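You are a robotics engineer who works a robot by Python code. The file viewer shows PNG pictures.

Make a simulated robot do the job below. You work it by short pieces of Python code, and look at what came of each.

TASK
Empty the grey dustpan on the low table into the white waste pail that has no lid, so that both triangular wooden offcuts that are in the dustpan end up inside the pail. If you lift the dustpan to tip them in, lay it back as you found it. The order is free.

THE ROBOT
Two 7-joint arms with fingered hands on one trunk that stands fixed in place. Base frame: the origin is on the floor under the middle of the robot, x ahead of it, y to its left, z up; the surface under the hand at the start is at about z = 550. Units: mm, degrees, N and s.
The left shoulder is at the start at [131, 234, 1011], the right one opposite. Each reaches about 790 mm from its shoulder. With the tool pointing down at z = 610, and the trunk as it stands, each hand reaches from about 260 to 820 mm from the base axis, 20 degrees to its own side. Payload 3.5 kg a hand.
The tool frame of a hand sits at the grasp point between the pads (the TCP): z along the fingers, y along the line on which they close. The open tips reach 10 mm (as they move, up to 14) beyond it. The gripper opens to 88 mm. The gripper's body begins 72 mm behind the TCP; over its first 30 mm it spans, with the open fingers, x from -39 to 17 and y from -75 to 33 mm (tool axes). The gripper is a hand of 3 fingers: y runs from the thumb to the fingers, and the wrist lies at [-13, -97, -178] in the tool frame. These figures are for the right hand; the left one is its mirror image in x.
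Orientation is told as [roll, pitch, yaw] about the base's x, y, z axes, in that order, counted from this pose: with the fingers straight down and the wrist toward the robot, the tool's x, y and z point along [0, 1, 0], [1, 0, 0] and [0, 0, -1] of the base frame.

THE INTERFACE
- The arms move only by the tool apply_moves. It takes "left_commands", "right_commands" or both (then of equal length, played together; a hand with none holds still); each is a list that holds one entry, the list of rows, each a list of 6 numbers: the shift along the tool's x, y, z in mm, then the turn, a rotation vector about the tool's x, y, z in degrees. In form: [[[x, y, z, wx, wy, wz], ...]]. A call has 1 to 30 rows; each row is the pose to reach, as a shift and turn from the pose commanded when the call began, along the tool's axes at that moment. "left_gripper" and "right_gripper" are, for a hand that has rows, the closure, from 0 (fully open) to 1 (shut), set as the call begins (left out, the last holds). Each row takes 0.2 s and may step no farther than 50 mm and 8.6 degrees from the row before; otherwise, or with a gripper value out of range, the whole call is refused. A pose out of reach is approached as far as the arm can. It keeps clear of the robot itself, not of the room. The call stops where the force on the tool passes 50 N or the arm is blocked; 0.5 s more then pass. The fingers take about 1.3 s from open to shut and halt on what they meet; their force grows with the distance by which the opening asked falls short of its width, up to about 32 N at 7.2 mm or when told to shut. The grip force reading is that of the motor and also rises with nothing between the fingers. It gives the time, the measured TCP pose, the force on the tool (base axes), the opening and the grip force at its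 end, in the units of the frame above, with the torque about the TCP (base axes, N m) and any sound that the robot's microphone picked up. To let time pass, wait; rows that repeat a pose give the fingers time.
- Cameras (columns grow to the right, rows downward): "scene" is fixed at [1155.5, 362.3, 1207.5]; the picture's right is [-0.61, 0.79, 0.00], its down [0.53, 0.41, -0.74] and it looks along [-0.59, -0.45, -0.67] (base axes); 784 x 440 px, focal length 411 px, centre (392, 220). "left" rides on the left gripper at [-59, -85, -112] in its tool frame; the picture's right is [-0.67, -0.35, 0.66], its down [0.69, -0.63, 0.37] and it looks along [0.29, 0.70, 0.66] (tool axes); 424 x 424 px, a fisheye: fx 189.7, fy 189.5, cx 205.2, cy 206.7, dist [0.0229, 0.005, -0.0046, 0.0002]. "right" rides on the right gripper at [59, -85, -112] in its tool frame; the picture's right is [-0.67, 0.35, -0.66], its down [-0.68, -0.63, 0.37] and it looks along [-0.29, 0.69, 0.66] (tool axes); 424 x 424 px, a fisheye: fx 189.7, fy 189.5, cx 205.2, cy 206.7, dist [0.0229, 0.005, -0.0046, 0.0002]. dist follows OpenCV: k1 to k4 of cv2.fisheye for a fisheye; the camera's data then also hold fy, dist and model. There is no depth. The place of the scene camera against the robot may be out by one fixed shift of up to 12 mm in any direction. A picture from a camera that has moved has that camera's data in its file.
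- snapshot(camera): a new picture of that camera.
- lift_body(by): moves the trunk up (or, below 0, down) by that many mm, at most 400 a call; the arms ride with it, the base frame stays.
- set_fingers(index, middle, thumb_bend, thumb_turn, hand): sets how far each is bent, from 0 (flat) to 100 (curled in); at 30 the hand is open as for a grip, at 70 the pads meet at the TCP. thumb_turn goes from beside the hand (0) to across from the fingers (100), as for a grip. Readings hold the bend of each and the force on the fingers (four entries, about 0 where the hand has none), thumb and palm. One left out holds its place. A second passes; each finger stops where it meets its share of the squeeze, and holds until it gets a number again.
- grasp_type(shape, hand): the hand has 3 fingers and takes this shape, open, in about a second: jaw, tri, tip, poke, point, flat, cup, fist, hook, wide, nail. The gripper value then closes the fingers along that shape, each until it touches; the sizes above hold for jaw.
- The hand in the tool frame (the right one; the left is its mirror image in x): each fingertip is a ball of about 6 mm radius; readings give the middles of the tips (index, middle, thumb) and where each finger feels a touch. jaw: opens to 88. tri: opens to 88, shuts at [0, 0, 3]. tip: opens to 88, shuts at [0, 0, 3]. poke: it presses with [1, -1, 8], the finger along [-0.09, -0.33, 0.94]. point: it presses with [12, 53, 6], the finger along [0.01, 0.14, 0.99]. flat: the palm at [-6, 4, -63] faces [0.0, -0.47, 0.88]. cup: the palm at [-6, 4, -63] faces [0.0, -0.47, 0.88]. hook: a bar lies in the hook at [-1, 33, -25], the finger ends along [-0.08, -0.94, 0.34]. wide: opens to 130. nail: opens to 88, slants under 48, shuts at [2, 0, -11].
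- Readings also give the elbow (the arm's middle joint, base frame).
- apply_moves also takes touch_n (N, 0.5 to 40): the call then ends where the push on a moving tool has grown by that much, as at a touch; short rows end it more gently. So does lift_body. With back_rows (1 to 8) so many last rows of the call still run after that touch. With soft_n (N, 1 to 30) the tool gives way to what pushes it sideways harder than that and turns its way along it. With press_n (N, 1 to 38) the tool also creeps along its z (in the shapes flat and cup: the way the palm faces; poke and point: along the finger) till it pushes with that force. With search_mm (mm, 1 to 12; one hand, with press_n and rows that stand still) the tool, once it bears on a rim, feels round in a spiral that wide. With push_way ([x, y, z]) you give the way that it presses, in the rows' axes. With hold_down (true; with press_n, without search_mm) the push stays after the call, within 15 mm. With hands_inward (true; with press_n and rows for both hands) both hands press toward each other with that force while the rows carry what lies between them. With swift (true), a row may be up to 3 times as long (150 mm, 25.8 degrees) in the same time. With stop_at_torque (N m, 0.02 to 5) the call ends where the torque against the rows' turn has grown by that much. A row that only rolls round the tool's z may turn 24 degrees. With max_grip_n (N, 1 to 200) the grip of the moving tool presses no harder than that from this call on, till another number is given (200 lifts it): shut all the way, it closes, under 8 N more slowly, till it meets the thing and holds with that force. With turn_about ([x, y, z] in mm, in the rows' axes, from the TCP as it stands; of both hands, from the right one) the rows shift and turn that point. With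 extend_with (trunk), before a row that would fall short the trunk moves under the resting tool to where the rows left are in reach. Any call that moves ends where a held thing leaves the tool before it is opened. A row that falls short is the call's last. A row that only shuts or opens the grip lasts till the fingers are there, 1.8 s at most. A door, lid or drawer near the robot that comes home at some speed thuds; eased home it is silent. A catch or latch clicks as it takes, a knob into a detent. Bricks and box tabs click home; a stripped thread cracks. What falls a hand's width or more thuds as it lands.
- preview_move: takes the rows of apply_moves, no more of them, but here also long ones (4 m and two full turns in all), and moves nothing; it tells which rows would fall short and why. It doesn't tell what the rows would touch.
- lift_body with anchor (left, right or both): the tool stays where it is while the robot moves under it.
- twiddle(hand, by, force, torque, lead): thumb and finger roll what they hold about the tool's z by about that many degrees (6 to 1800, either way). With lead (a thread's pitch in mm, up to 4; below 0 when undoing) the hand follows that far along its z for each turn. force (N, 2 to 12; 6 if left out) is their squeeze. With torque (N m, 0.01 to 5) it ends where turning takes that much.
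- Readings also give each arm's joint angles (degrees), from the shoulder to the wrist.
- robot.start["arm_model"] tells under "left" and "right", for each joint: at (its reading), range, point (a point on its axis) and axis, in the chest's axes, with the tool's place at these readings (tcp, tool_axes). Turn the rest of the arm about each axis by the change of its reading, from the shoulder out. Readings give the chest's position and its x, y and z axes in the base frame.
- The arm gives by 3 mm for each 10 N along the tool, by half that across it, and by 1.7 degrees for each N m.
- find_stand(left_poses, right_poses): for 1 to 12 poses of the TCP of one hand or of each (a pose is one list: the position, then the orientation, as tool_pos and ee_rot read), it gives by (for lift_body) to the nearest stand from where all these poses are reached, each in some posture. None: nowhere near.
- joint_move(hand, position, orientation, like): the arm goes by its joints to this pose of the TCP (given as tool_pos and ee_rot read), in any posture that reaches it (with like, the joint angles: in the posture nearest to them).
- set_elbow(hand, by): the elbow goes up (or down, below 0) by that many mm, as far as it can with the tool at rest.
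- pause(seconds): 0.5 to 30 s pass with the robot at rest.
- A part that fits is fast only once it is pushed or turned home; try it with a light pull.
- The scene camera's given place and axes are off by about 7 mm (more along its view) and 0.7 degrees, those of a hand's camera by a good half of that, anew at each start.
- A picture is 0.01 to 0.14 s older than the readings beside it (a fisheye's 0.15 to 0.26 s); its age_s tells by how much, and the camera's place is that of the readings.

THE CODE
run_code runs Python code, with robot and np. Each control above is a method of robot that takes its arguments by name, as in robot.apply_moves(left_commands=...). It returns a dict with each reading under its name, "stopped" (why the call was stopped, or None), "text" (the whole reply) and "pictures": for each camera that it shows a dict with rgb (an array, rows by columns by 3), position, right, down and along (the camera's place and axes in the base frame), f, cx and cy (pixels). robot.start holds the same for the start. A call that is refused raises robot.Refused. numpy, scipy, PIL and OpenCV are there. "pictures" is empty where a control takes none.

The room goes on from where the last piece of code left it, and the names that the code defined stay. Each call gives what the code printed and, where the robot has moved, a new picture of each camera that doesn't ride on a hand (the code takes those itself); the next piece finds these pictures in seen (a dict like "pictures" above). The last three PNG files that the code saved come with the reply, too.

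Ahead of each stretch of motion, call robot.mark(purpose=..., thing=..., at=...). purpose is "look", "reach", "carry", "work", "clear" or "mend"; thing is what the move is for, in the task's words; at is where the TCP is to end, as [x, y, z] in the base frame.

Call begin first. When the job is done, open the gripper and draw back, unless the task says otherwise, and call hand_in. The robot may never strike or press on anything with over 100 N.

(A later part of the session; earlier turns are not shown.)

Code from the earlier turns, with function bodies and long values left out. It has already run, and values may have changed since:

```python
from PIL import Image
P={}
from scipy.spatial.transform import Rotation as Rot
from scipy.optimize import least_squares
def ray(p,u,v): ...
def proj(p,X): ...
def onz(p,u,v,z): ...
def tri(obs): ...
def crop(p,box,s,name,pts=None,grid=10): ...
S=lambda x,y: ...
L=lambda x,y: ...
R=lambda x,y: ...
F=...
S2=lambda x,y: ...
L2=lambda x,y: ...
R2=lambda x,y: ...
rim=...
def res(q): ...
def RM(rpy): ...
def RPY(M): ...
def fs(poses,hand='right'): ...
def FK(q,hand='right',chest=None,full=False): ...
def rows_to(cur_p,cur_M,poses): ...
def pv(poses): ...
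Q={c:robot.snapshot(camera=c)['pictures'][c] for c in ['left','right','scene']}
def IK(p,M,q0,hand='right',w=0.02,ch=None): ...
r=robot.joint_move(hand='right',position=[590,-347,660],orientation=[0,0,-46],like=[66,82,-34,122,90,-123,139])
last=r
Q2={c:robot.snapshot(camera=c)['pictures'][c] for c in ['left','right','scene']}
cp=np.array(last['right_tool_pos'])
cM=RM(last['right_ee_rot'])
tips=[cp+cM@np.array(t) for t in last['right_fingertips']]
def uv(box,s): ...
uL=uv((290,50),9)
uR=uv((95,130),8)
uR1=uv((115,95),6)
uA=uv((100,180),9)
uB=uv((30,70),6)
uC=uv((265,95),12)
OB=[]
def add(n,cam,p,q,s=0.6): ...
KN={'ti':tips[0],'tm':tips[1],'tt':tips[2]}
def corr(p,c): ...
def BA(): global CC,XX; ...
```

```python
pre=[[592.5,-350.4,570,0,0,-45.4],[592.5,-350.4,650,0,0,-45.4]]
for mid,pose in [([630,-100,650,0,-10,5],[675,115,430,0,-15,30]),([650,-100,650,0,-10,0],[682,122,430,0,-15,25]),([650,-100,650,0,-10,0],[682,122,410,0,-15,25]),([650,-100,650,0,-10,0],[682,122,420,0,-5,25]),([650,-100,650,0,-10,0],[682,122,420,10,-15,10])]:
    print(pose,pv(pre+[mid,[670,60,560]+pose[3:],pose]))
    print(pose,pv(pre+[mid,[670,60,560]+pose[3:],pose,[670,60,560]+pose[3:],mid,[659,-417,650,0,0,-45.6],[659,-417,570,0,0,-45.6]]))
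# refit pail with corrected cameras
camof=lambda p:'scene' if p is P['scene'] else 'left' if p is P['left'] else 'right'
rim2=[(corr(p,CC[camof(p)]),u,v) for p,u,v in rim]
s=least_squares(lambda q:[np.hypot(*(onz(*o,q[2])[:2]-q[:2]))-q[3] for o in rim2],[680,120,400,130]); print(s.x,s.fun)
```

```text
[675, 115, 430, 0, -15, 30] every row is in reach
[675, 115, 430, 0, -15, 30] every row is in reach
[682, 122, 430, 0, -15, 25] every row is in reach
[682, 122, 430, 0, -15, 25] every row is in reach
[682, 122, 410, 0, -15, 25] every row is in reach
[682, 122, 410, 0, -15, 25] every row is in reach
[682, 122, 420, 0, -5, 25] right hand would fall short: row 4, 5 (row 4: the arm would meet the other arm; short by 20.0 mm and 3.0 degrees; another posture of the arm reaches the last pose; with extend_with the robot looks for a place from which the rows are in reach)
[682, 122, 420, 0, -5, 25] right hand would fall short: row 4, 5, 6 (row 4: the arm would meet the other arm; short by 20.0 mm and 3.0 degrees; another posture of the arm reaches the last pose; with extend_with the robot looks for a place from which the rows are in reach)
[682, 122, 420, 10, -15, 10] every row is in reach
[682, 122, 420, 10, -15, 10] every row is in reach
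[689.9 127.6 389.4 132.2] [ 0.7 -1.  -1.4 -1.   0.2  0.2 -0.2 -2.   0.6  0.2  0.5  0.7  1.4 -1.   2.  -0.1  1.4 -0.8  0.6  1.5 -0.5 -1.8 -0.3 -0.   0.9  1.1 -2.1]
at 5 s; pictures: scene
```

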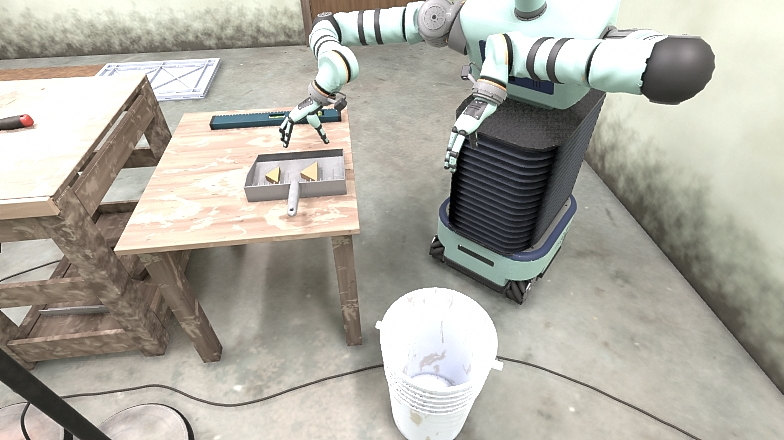

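```python
from scipy.spatial.transform import Slerp
from scipy.interpolate import PchipInterpolator, CubicSpline
CMD={h:(np.array(last[h+'_tool_pos']),RM(last[h+'_ee_rot'])) for h in ['left','right']}
CMD['right']=(np.array([590,-347,660.]),RM([0,0,-46]))
def path(hand,wps,n=None,step=40,rstep=7):
    p0,M0=CMD[hand]
    W=np.array([np.r_[p0,RPY(M0)]]+[np.array(w,float) for w in wps])
    d=np.maximum(np.linalg.norm(np.diff(W[:,:3],axis=0),axis=1)/step,np.linalg.norm(np.diff(W[:,3:],axis=0),axis=1)/rstep)
    s=np.r_[0,np.cumsum(d)]
    f=PchipInterpolator(s,W)
    if n is None: n=int(np.ceil(s[-1]))+2
    v=np.ones(n); 
    if n>=4: v[0]=.4;v[-1]=.35;v[1]=.8;v[-2]=.7
    t=np.cumsum(v)/v.sum()*s[-1]
    return [(w[:3],RM(w[3:])) for w in f(np.minimum(t,s[-1]))]
def go(R=None,L=None,preview=False,**kw):
    global last
    a={}
    if R: a['right_commands']=rows_to(*CMD['right'],R)
    if L: a['left_commands']=rows_to(*CMD['left'],L)
    if preview: return robot.preview_move(**a)['text']
    r=robot.apply_moves(**a,**kw); last=r
    for h,X in (('right',R),('left',L)):
        if X: CMD[h]=X[-1] if not r['stopped'] else (np.array(r[h+'_tool_pos']),RM(r[h+'_ee_rot']))
    return r
def show(r,h='right'):
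    print('stopped:',r['stopped']); print('\n'.join(l for l in r['text'].split('\n') if not l.startswith(('left_' if h=='right' else 'right_','chest','trunk'))))
Rp=path('right',[[592.5,-350.4,588,0,0,-45.4]],n=7)
Lp=path('left',[[530,210,740,0,0,0]],n=7)
t=go(Rp,Lp,preview=True); print(t)
assert t.startswith('every row')
robot.mark(purpose='reach',thing='larger triangular wooden offcut in the dustpan',at=[592.5,-350.4,570])
r=go(Rp,Lp,right_gripper=0.25); print(r['text'])
Q3=robot.snapshot(camera='right')['pictures']['right']
c3=corr(Q3,CC['right'])
cp=np.array(r['right_tool_pos']);cM=RM(r['right_ee_rot'])
tips=[cp+cM@np.array(t) for t in r['right_fingertips']]; print(tips)
crop(c3,(90,140,270,330),6,'a.png',pts=tips+[XX[k] for k in XX if k.startswith(('big','small'))])
```

```text
every row is in reach
left fingertips at the last pose, as now bent (base frame): [[578.0, 206.0, 739.0], [579.0, 220.0, 738.0], [479.0, 211.0, 739.0]]
right fingertips at the last pose, as now bent (base frame): [[630.0, -382.0, 586.0], [621.0, -392.0, 585.0], [557.0, -315.0, 587.0]]
time_s: 7.8
left_tool_pos: [528.9, 210.1, 739.9]
left_ee_rot: [0.1, -0.2, -0.1]
left_wrist_force: [1.0, 0.2, 0.0]
left_torque: [0.0, -0.01, 0.04]
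left_grip_width: 87.7
left_grip_force: 0.0
left_shape: jaw
left_bend: [30.0, 30.0, 30.0, 97.0]
left_finger forces: [0.1, 0.1, 0.0, 0.1, 0.0, 0.1]
left_fingertips: [[-4.7, 49.2, 1.4], [9.4, 49.4, 2.6], [-0.1, -50.0, 0.8]]
left_joint angles: [118.2, 94.2, -77.2, 143.1, 91.5, -89.6, 109.1]
left_elbow: [327.3, 490.0, 951.2]
right_tool_pos: [593.4, -351.0, 588.6]
right_ee_rot: [-0.1, -0.1, -45.4]
right_wrist_force: [0.3, 0.2, 0.2]
right_torque: [-0.03, -0.01, 0.0]
right_grip_width: 66.9
right_grip_force: 0.1
right_shape: jaw
right_bend: [40.0, 40.0, 39.0, 99.0]
right_finger forces: [0.1, 0.0, 0.0, 0.0, 0.0, 0.0]
right_fingertips: [[5.0, 39.5, 2.7], [-9.2, 38.8, 2.7], [-0.3, -41.0, 3.5]]
right_joint angles: [57.2, 76.4, -34.9, 118.7, 74.0, -113.6, 134.8]
right_elbow: [315.0, -498.1, 786.0]
left joints allow a turn about the tool's z of: [120.0, -40.0]
right joints allow a turn about the tool's z of: [20.0, -320.0]
trunk travel left (down, up): [0.0, 455.0]
chest position: [130.6, -0.1, 882.7]
chest axes: [[0.8551, 0.0002, -0.5185], [-0.0001, 1.0, 0.0002], [0.5185, -0.0002, 0.8551]]
[array([ 624.7, -375.6,  586. ]), array([ 614.1, -385.1,  586. ]), array([ 564.4, -322. ,  585. ])]
at 8 s; pictures: scene, a.png
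```

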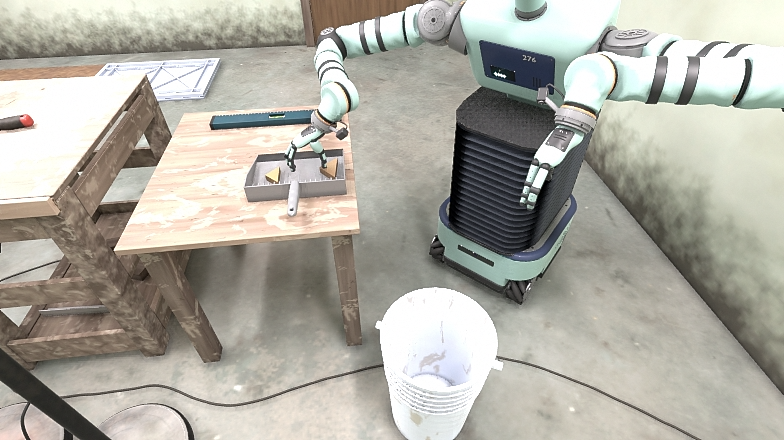

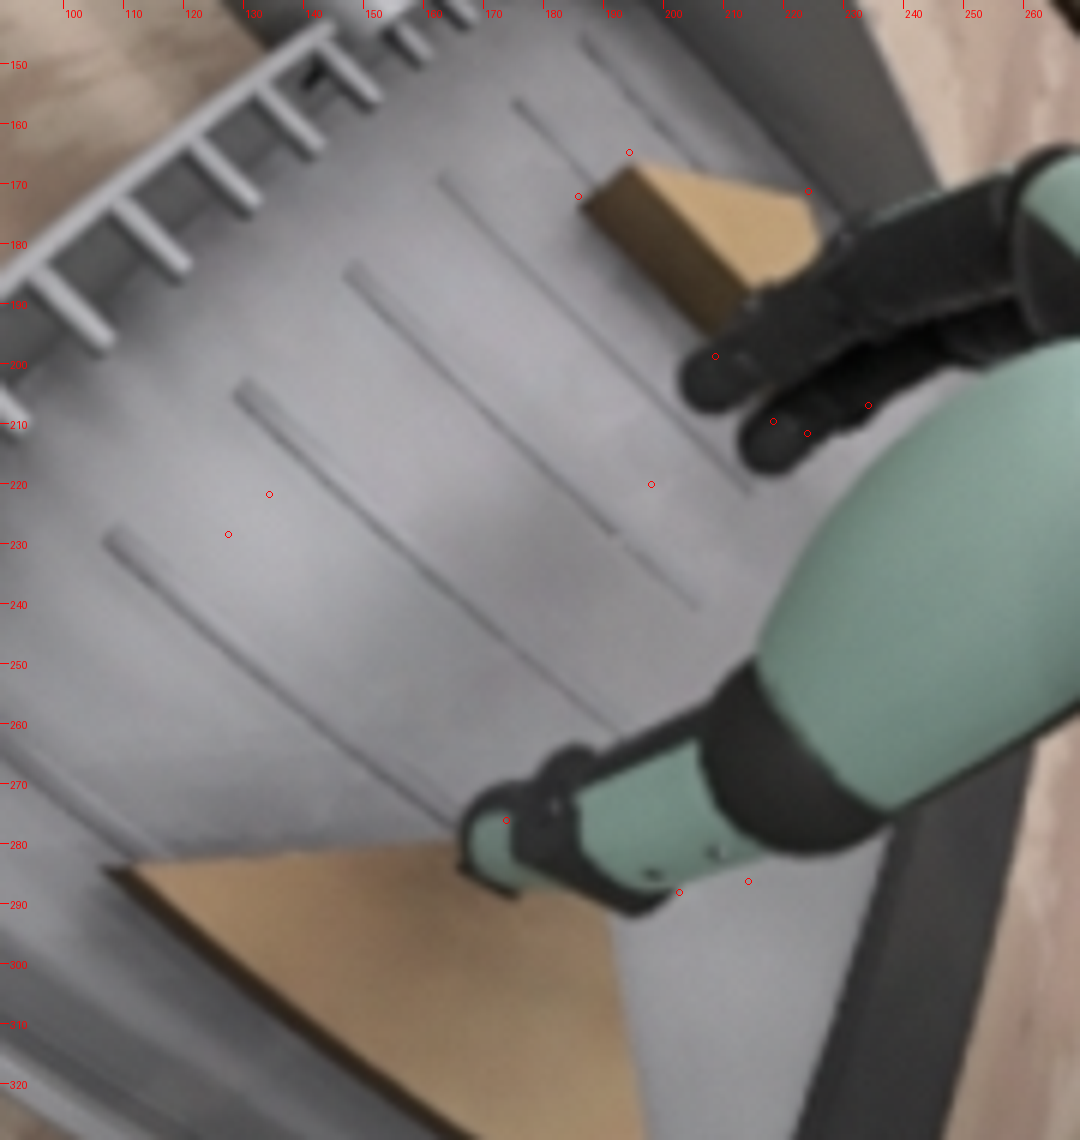

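```python
Q4={c:robot.snapshot(camera=c)['pictures'][c] for c in ['left','right','scene']}
c4=corr(Q4['right'],CC['right']); s4=corr(Q4['scene'],CC['scene'])
ref=[XX[k] for k in XX if k.startswith(('big','small','back','lip','hole'))]
crop(c4,(30,180,260,410),5,'a.png',pts=ref)
crop(s4,(230,115,370,235),9,'b.png',pts=ref)
Image.fromarray(Q4['left']['rgb']).resize((1060,1060),Image.LANCZOS).save('c.png')
```

```text
at 8 s; pictures: a.png, b.png, c.png
```

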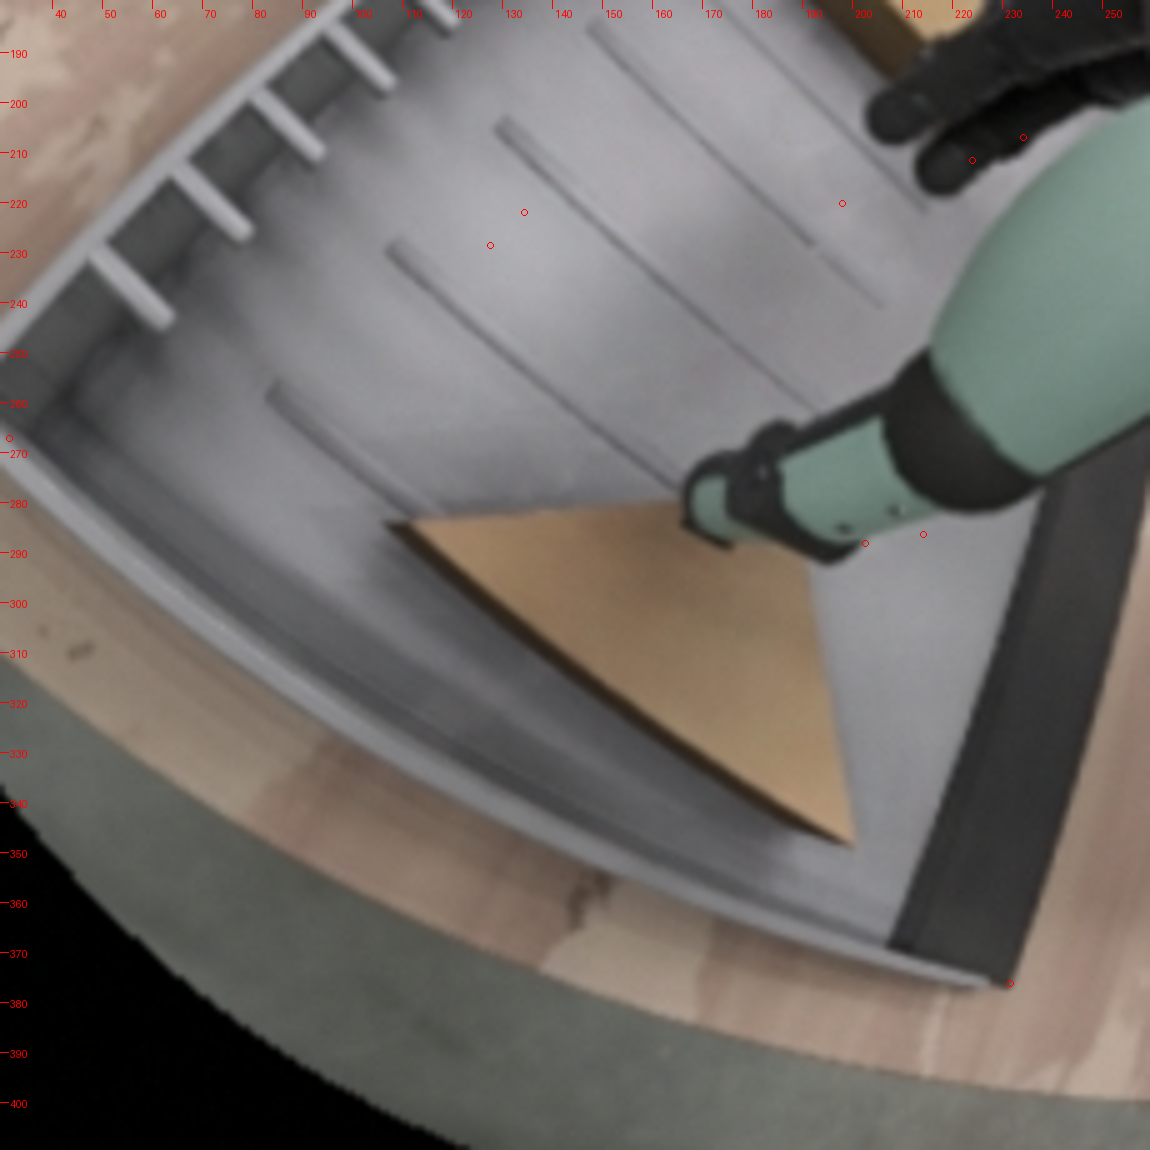

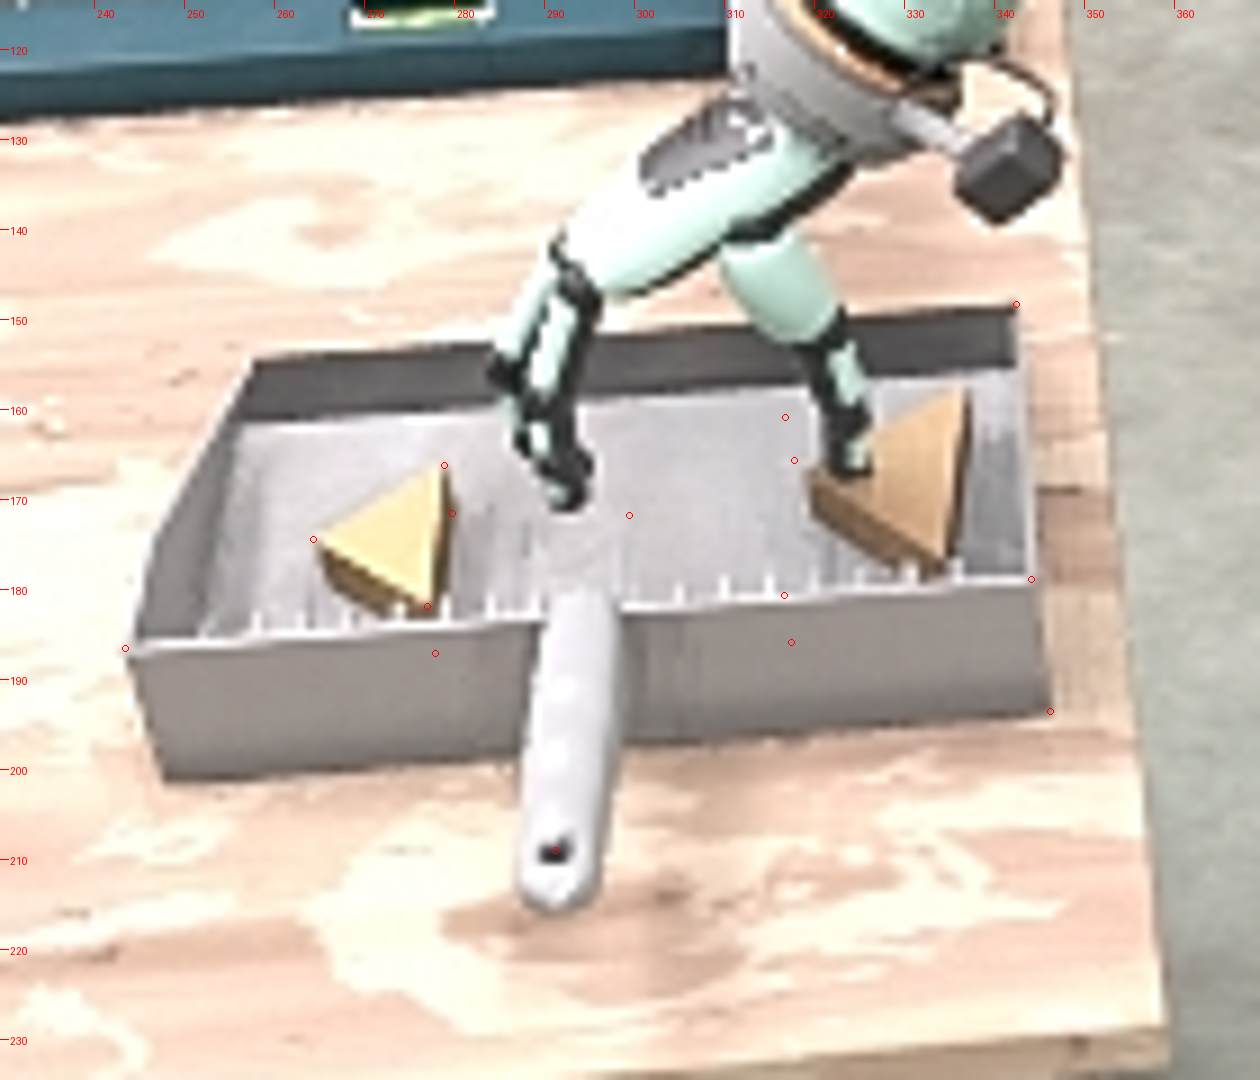

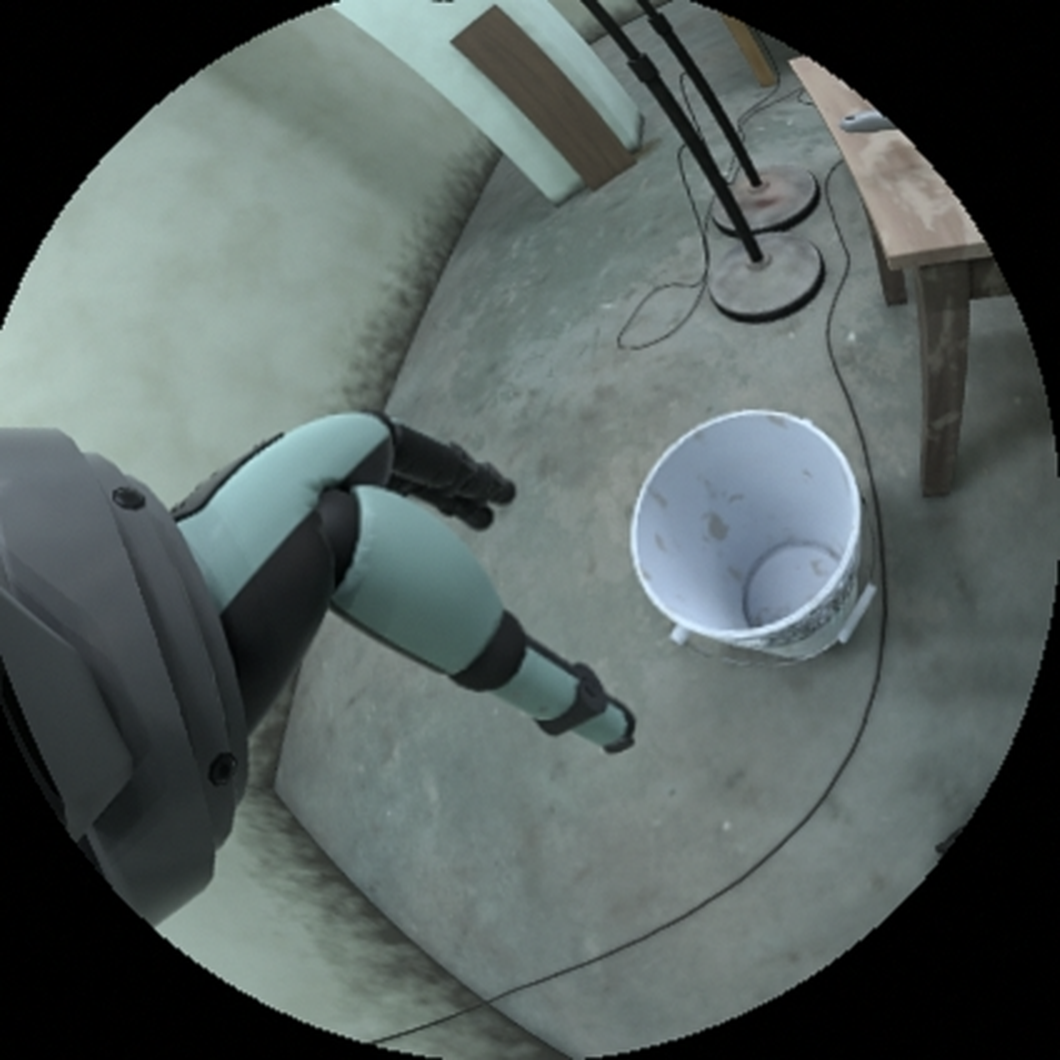

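```python
u3=uv((90,140),6);u4=uv((30,180),5);us4=uv((230,115),9)
OB[:]=[(n,c,p,q,(2.5 if n in KN and c=='right' else s)) for n,c,p,q,s in OB]
KN.update({'ti3':tips[0],'tm3':tips[1],'tt3':tips[2]})
add('ti3','right',Q3,u3(709,380),2);add('tm3','right',Q3,u3(770,444),2);add('tt3','right',Q3,u3(508,832),2.5)
add('ti3','scene',Q4['scene'],us4(568,494),0.8);add('tt3','scene',Q4['scene'],us4(850,458),0.8)
for k,q in {'small apex':(808,200),'small back':(630,159),'small back bot':(578,208)}.items(): add(k,'right',Q3,u3(*q))
add('lip near','right',Q4['right'],u4(1010,990))
for k,q in {'B back':(404,520),'B front':(855,848),'B back bot':(382,522)}.items(): add(k,'right',Q4['right'],u4(*q))
for k,q in {'B back':(942,567),'B front':(964,388)}.items(): add(k,'scene',Q4['scene'],us4(*q))
OB[:]=[o for o in OB if o[0]!='B back bot']
BA()
c4=corr(Q4['right'],CC['right']); s4=corr(Q4['scene'],CC['scene'])
zt=np.mean([XX[k][2] for k in ['big apex','big back','big front','small apex','small back','small front']]); print(zt)
print('B apex',onz(s4,*us4(807,478),zt))
Bb=onz(c4,*u4(404,520),zt);Bf=onz(c4,*u4(855,848),zt);print(Bb,Bf,np.linalg.norm(Bb-Bf))
for q in [(680,502),(808,570)]: print('leg',onz(c4,*u4(*q),zt))
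lat=XX['back top far']-XX['back top near'];lat[2]=0;lat/=np.linalg.norm(lat);print(lat*1000)
w=XX['back top near']-XX['lip near'];w[2]=0;w/=np.linalg.norm(w);print(w*1000)
lat=np.array([w[1],-w[0],0])
for k,X in [('Bb',Bb),('Bf',Bf)]+list(XX.items()): print(k,round((X-XX['back top near'])@lat,1),round((X-XX['back top near'])@w,1))
```

```text
{'scene': array([-3. ,  2.6,  1.9, -0.2,  0.1,  0.3]), 'left': array([-2.4,  2.5,  0.3, -0. , -0.2,  0.2]), 'right': array([ 1. ,  2.1,  1.4, -0.6, -0. , -0. ])}
rms 0.5213926942948207
B back [ 568.1 -282.   568.6] [0.9 1.2 2.6]
B front [ 496.5 -340.5  568. ] [3.4 4.  5.5]
back bot near [ 583.9 -229.3  551.3] [1.3 1.3 1.7]
back top far [ 754.7 -402.   598.1] [1.5 1.8 2. ]
back top near [ 585.5 -230.2  597.6] [1.  1.1 1.6]
big apex [ 608.9 -369.2  572.2] [1.  1.2 1.9]
big back [ 608.9 -305.9  572. ] [1.  1.1 1.7]
big back bot [ 608.6 -306.4  554.7] [1.1 1.1 2.2]
big front [ 545.9 -368.6  572.8] [1.2 1.2 1.8]
big front bot [ 545.2 -368.3  557. ] [2.1 1.7 3.4]
handle root top [ 666.8 -317.1  602.4] [3.8 3.8 4.6]
hole [ 750.  -235.7  610.8] [1.6 1.4 1.7]
lip near [ 432.2 -380.7  550.8] [1.  1.1 1.5]
small apex [ 672.  -433.5  571.9] [1.2 1.7 1.8]
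small back [ 672.4 -384.1  570.8] [1.3 1.5 1.8]
small back bot [ 673.  -385.9  552.5] [2.1 2.5 3.2]
small front [ 623.9 -432.8  571.5] [1.  1.7 2. ]
small front bot [ 624.5 -433.9  553.6] [1.4 2.4 3.1]
table far corner [1036.5 -500.2  552.9] [3.1 3.  3. ]
table near corner [ 659.5 -121.4  549.7] [1.8 1.7 2.3]
571.8420235145073
B apex [ 563.7 -341.7  571.8]
[ 568.2 -281.2  571.8] [ 498.6 -337.8  571.8] 89.66849074472073
leg [ 563.3 -322.8  571.8]
leg [ 547.2 -343.1  571.8]
[ 701.8 -712.4    0. ]
[713.4 700.8   0. ]
Bb 24.2 -48.0
Bf 15.9 -137.3
B back 24.8 -48.6
B front 16.4 -140.7
back bot near -1.8 -0.5
back top far 241.1 0.3
back top near 0.0 0.0
big apex 115.6 -80.7
big back 70.4 -36.3
big back bot 70.6 -36.9
big front 71.0 -125.2
big front bot 70.3 -125.5
handle root top 119.0 -2.9
hole 119.2 113.6
lip near 0.0 -214.8
small apex 205.7 -80.8
small back 170.7 -45.9
small back bot 172.4 -46.7
small front 171.4 -114.6
small front bot 172.7 -114.9
table far corner 508.7 132.5
table near corner -25.7 129.1
at 8 s; pictures: none, as the robot has not moved
```

```python
Rp=path('right',[[555.4,-333.5,588,0,0,-50.9]],n=4)
robot.mark(purpose='mend',thing='larger triangular wooden offcut, which has shifted in the dustpan',at=[555.4,-333.5,569])
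r=go(Rp); show(r)
Q5={c:robot.snapshot(camera=c)['pictures'][c] for c in ['right','scene']}
c5=corr(Q5['right'],CC['right']); s5=corr(Q5['scene'],CC['scene'])
cp=np.array(r['right_tool_pos']);cM=RM(r['right_ee_rot'])
tips=[cp+cM@np.array(t) for t in r['right_fingertips']]; print(tips)
Ba=np.array([561.5,-344.2,zt])
low=[t-[0,0,20] for t in tips]
crop(c5,(80,160,280,350),6,'a.png',pts=tips+low+[Bb,Bf,Ba])
crop(s5,(285,130,365,200),14,'b.png',pts=tips+[Bb,Bf,Ba])
```

```text
stopped: None
time_s: 9.0
right_tool_pos: [555.7, -334.0, 589.1]
right_ee_rot: [0.0, -0.2, -50.6]
right_wrist_force: [0.6, 0.1, 1.2]
right_torque: [0.01, 0.0, -0.02]
right_grip_width: 66.9
right_grip_force: 0.1
right_shape: jaw
right_bend: [40.0, 40.0, 39.0, 99.0]
right_finger forces: [0.1, 0.0, 0.0, 0.0, 0.0, 0.0]
right_fingertips: [[5.0, 39.5, 2.7], [-9.2, 38.8, 2.7], [-0.3, -41.0, 3.5]]
right_joint angles: [57.1, 77.0, -37.3, 126.5, 80.6, -124.8, 151.9]
right_elbow: [312.0, -497.7, 790.3]
right joints allow a turn about the tool's z of: [10.0, -70.0]
[array([ 584.6, -361.4,  586.5]), array([ 573.2, -369.8,  586.5]), array([ 529.5, -302.5,  585.5])]
at 9 s; pictures: scene, a.png, b.png
```

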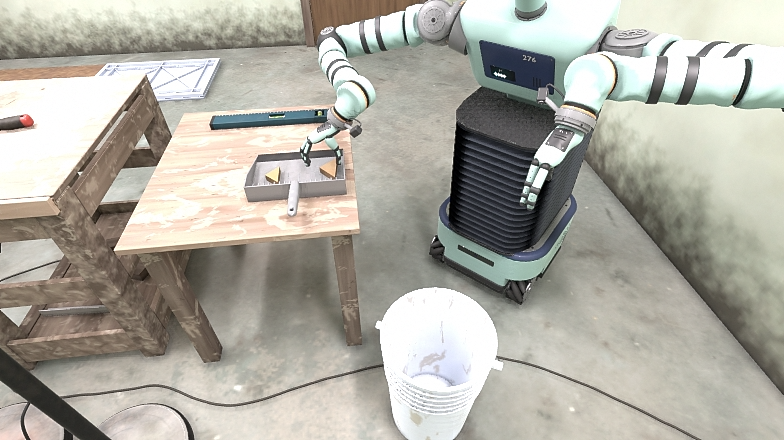

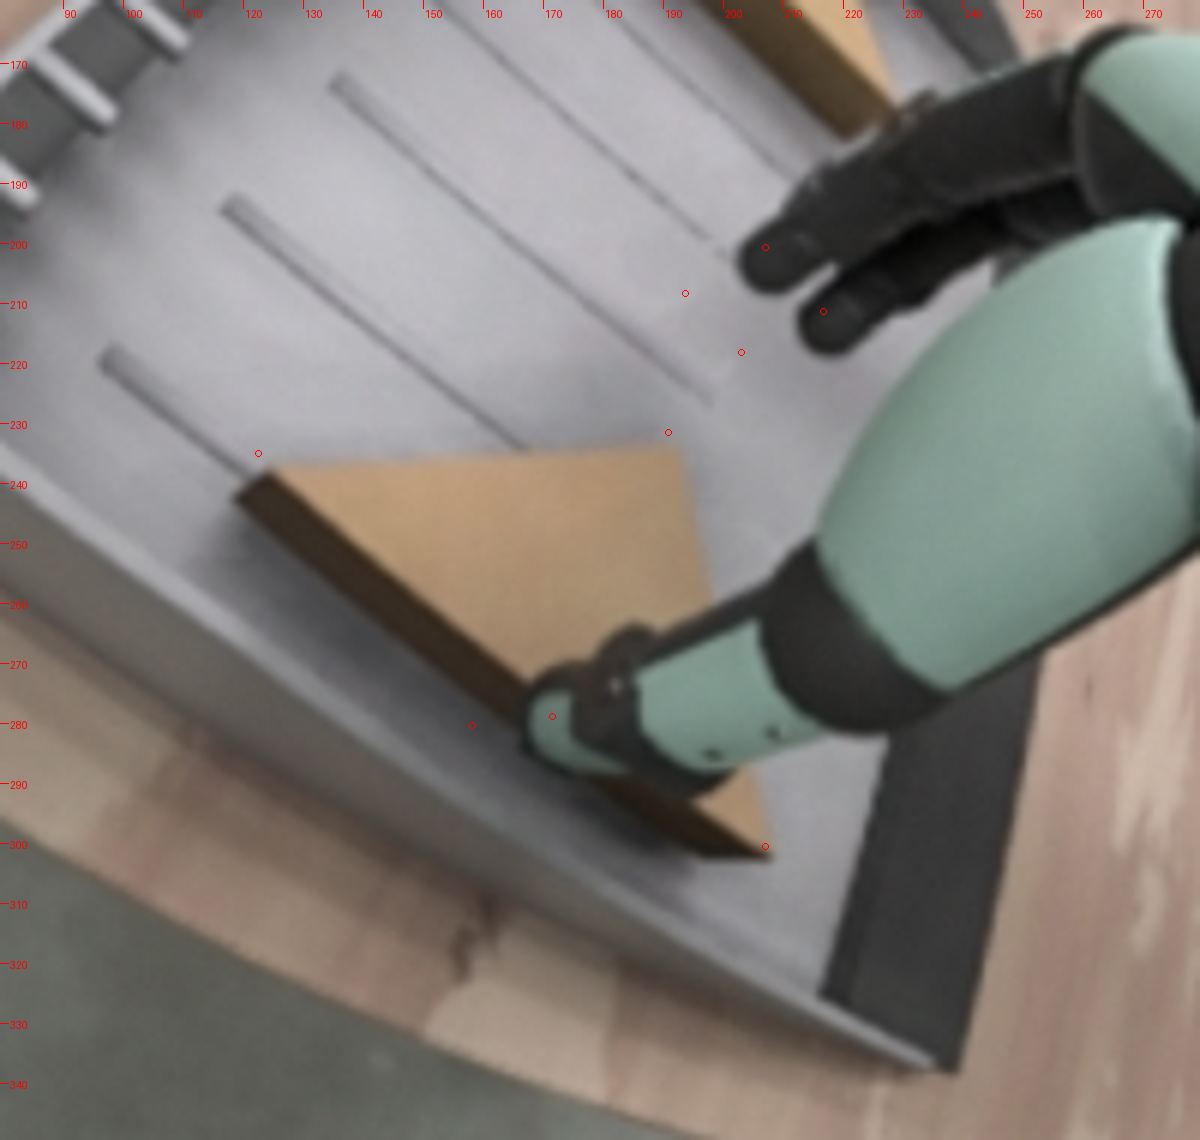

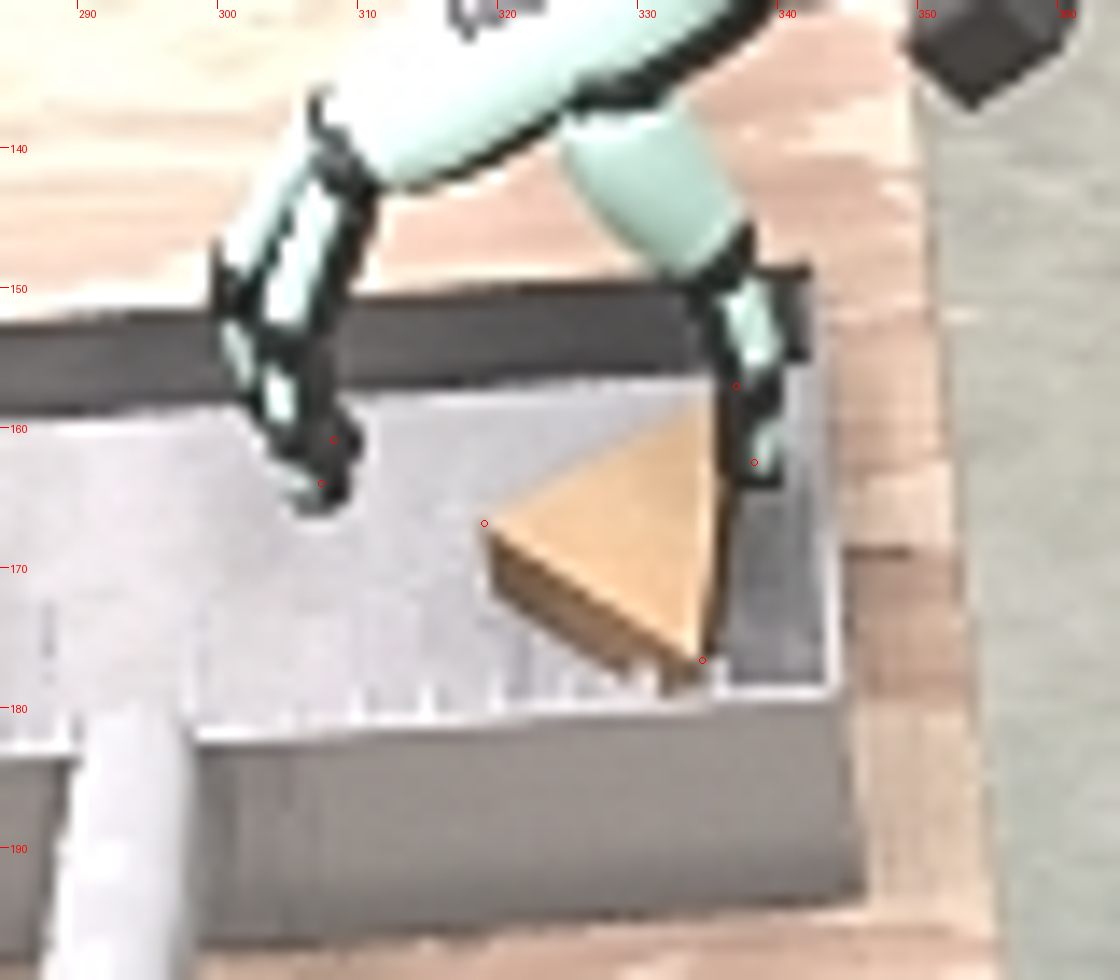

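```python
u5=uv((80,160),6)
for k,q in {'B back':(270,469),'B apex':(681,446),'B front':(773,859),'B back bot':(231,499),'B front bot':(698,859),'lip near':(960,1077),'small front bot':(845,143)}.items(): add(k,'right',Q5['right'],u5(*q))
add('B apex','scene',Q4['scene'],us4(807,478))
us5=uv((285,130),14)
add('B back bot','right',Q4['right'],u4(382,522))
KN.update({'ti5':tips[0],'tm5':tips[1],'tt5':tips[2]})
add('ti5','scene',Q5['scene'],us5(319,484),0.8);add('tt5','scene',Q5['scene'],us5(757,462),0.8)
OB[:]=[o for o in OB if o[0]!='B front bot']
BA()
c5=corr(Q5['right'],CC['right'])
for k in ['B back','B apex','B front']: print(k,cM.T@(XX[k]-cp))
for q in [(270,469),(681,446),(773,859)]: print(cM.T@(onz(c5,*u5(*q),XX['B apex'][2])-cp))
for q,t in zip([(771,262),(831,324),(567,717)],tips): print(cM.T@(onz(c5,*u5(*q),t[2])-cp),cM.T@(onz(c5,*u5(*q),t[2]-2)-cp))
```

```text
{'scene': array([-0.7,  4.3,  1.1, -0.1, -0. ,  0.2]), 'left': array([-2.8,  3.6, -0.3, -0.2, -0.2,  0. ]), 'right': array([ 1. ,  2.5,  0.6, -0.6, -0.1, -0.3])}
rms 0.6790081901821562
B apex [ 559.2 -348.2  568.4] [0.9 2.9 3.3]
B back [ 566.9 -282.9  566.8] [0.9 1.6 2.4]
B back bot [ 566.9 -283.7  547.2] [0.9 1.6 3.9]
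B front [ 493.8 -343.1  565.4] [1.6 2.5 3. ]
back bot near [ 583.  -228.9  551. ] [1.3 1.2 1.7]
back top far [ 754.9 -401.2  597.8] [1.5 1.7 2. ]
back top near [ 584.5 -229.7  597.5] [1.  1.1 1.5]
big apex [ 608.5 -368.9  572.1] [1.  1.2 1.9]
big back [ 608.3 -305.4  571.9] [1.  1.1 1.7]
big back bot [ 607.9 -305.9  554.7] [1.1 1.1 2.2]
big front [ 545.5 -368.5  572.7] [1.2 1.2 1.8]
big front bot [ 544.8 -368.2  557. ] [2.1 1.7 3.4]
handle root top [ 666.5 -316.6  602.1] [3.8 3.9 4.6]
hole [ 749.6 -234.5  610.4] [1.6 1.3 1.7]
lip near [ 431.3 -380.7  552. ] [0.9 1.1 1.5]
small apex [ 672.1 -433.1  571.8] [1.2 1.6 1.7]
small back [ 672.3 -383.6  570.7] [1.3 1.5 1.8]
small back bot [ 672.8 -385.3  552.4] [2.1 2.4 3.1]
small front [ 623.9 -432.6  571.3] [1.  1.7 1.9]
small front bot [ 622.9 -433.   555.2] [1.6 2.4 2.8]
table far corner [1037.2 -498.4  552.3] [3.1 2.9 2.9]
table near corner [ 658.4 -120.6  549.1] [1.8 1.7 2.2]
out table near corner right [0.2 1.9]
out B back right [2.2 0.6]
out lip near right [-1.2 -3.8]
out small front bot right [-1.2 -2.6]
B back [ 41.2 -32.5  22.1]
B apex [-6.3 13.2 20.7]
B front [-53.6 -32.3  23.6]
[ 40.5 -32.9  20.6]
[-6.5 13.4 20.7]
[-51.8 -33.3  20.6]
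[ 3.1 37.9  2.7] [ 2.2 40.   4.7]
[-11.3  37.9   2.7] [-12.4  40.    4.7]
[ -2.2 -40.5   3.5] [ -3.2 -39.7   5.5]
at 9 s; pictures: none, as the robot has not moved
```

```python
p0,M0=CMD['right']
g=p0+M0@np.array([-2,-1.5,0]); print(g)
robot.mark(purpose='reach',thing='larger triangular wooden offcut in the dustpan',at=[float(g[0]),float(g[1]),566])
Rp=[(np.r_[g[:2],z],M0) for z in [583,578,573,569,566]]
r=go(Rp,touch_n=3); show(r)
Q6={c:robot.snapshot(camera=c)['pictures'][c] for c in ['right','scene']}
c6=corr(Q6['right'],CC['right']); s6=corr(Q6['scene'],CC['scene'])
cp=np.array(r['right_tool_pos']);cM=RM(r['right_ee_rot'])
tips=[cp+cM@np.array(t) for t in r['right_fingertips']]; print(tips)
crop(c6,(80,160,280,350),6,'a.png',pts=tips)
crop(s6,(285,130,365,200),14,'b.png',pts=tips+[Bb,Bf,Ba])
```

```text
[ 552.9 -333.6  588. ]
stopped: None
time_s: 10.3
right_tool_pos: [552.7, -334.6, 564.9]
right_ee_rot: [0.0, -0.1, -50.6]
right_wrist_force: [-0.3, 0.6, -0.2]
right_torque: [-0.01, 0.0, 0.0]
right_grip_width: 66.9
right_grip_force: 0.0
right_shape: jaw
right_bend: [40.0, 40.0, 39.0, 99.0]
right_finger forces: [0.1, 0.0, 0.1, 0.0, 0.1, 0.0]
right_fingertips: [[5.0, 39.5, 2.7], [-9.2, 38.8, 2.7], [-0.3, -41.0, 3.5]]
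right_joint angles: [54.8, 75.2, -38.5, 125.0, 75.5, -122.0, 150.5]
right_elbow: [305.9, -497.6, 774.8]
right joints allow a turn about the tool's z of: [10.0, -70.0]
[array([ 581.6, -362. ,  562.3]), array([ 570.2, -370.4,  562.3]), array([ 526.4, -303.1,  561.3])]
at 10 s; pictures: scene, a.png, b.png
```

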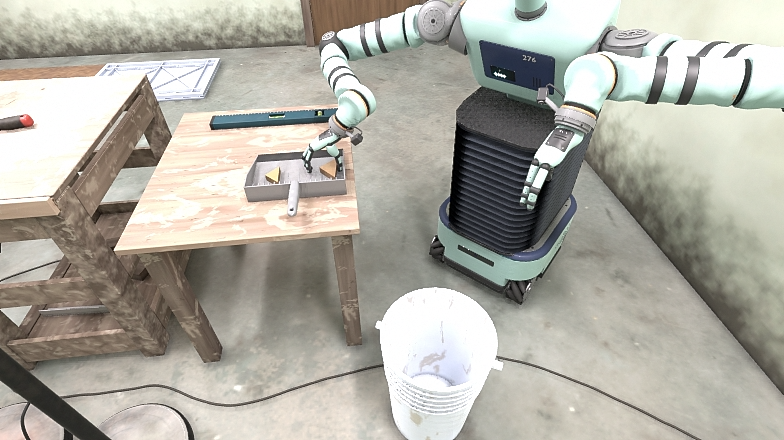

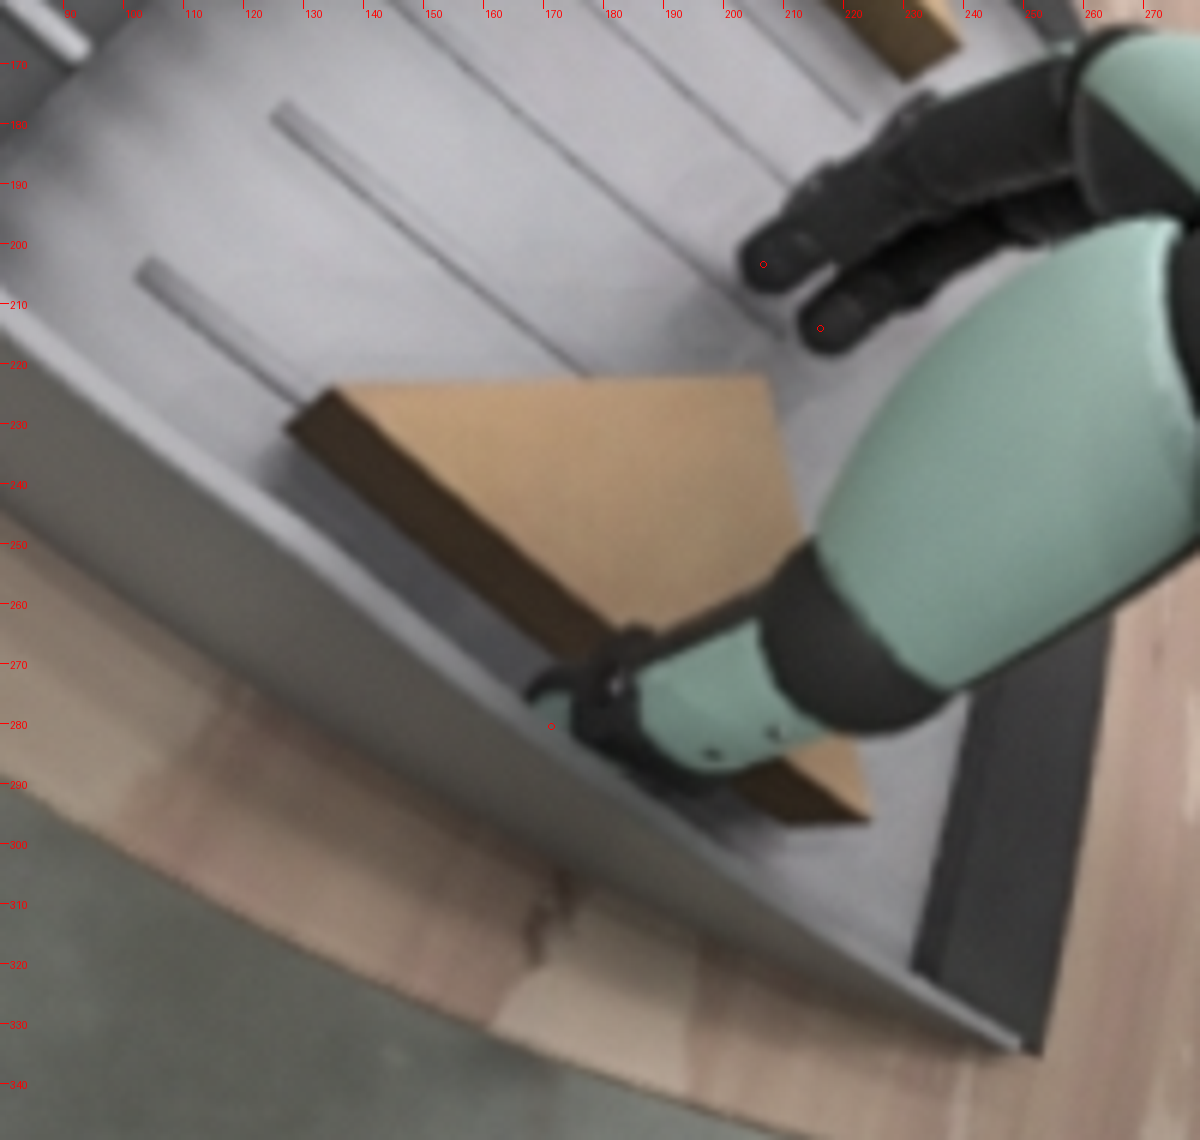

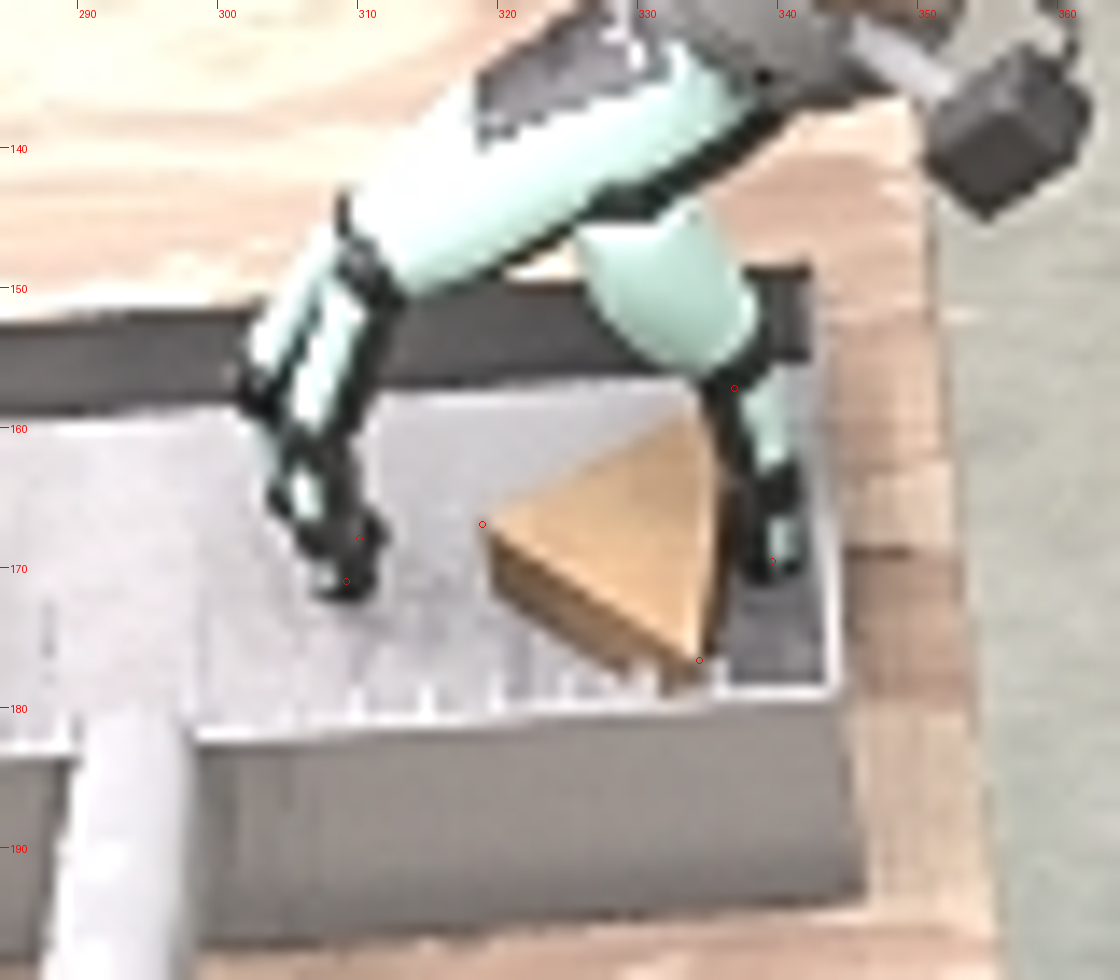

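```python
robot.mark(purpose='reach',thing='larger triangular wooden offcut in the dustpan',at=[float(g[0]),float(g[1]),566])
r=go([CMD['right']],right_gripper=1.0,max_grip_n=12); show(r)
def look(r,sbox=(285,130,365,200)):
    global Qn,cn,sn,cp,cM,tips
    Qn={c:robot.snapshot(camera=c)['pictures'][c] for c in ['right','scene']}
    cn=corr(Qn['right'],CC['right']); sn=corr(Qn['scene'],CC['scene'])
    cp=np.array(r['right_tool_pos']);cM=RM(r['right_ee_rot'])
    tips=[cp+cM@np.array(t) for t in r['right_fingertips']]
    crop(cn,(80,160,280,350),6,'a.png',pts=tips)
    crop(sn,sbox,14,'b.png',pts=tips)
look(r)
```

```text
stopped: None
time_s: 12.0
right_tool_pos: [552.6, -334.7, 565.3]
right_ee_rot: [0.0, -0.1, -50.6]
right_wrist_force: [0.1, -0.4, 0.1]
right_mean force: [0.0, 0.15, 0.2]
right_torque: [0.01, 0.04, 0.02]
right_grip_width: 34.6
right_grip_force: 10.7
right_shape: jaw
right_bend: [55.0, 56.0, 52.0, 100.0]
right_finger forces: [2.2, 1.4, 0.0, 0.0, 3.6, 0.1]
right_fingertips: [[5.3, 22.3, 3.1], [-9.1, 21.1, 4.3], [0.3, -27.8, 3.3]]
right_touch: [[2.6, 17.5, 4.2], [-6.1, 18.1, 4.2], [0.8, -23.9, 2.9]]
right_joint angles: [54.8, 75.2, -38.5, 125.0, 75.5, -122.0, 150.5]
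right_elbow: [305.9, -497.6, 774.8]
right joints allow a turn about the tool's z of: [10.0, -70.0]
at 12 s; pictures: scene, a.png, b.png
```

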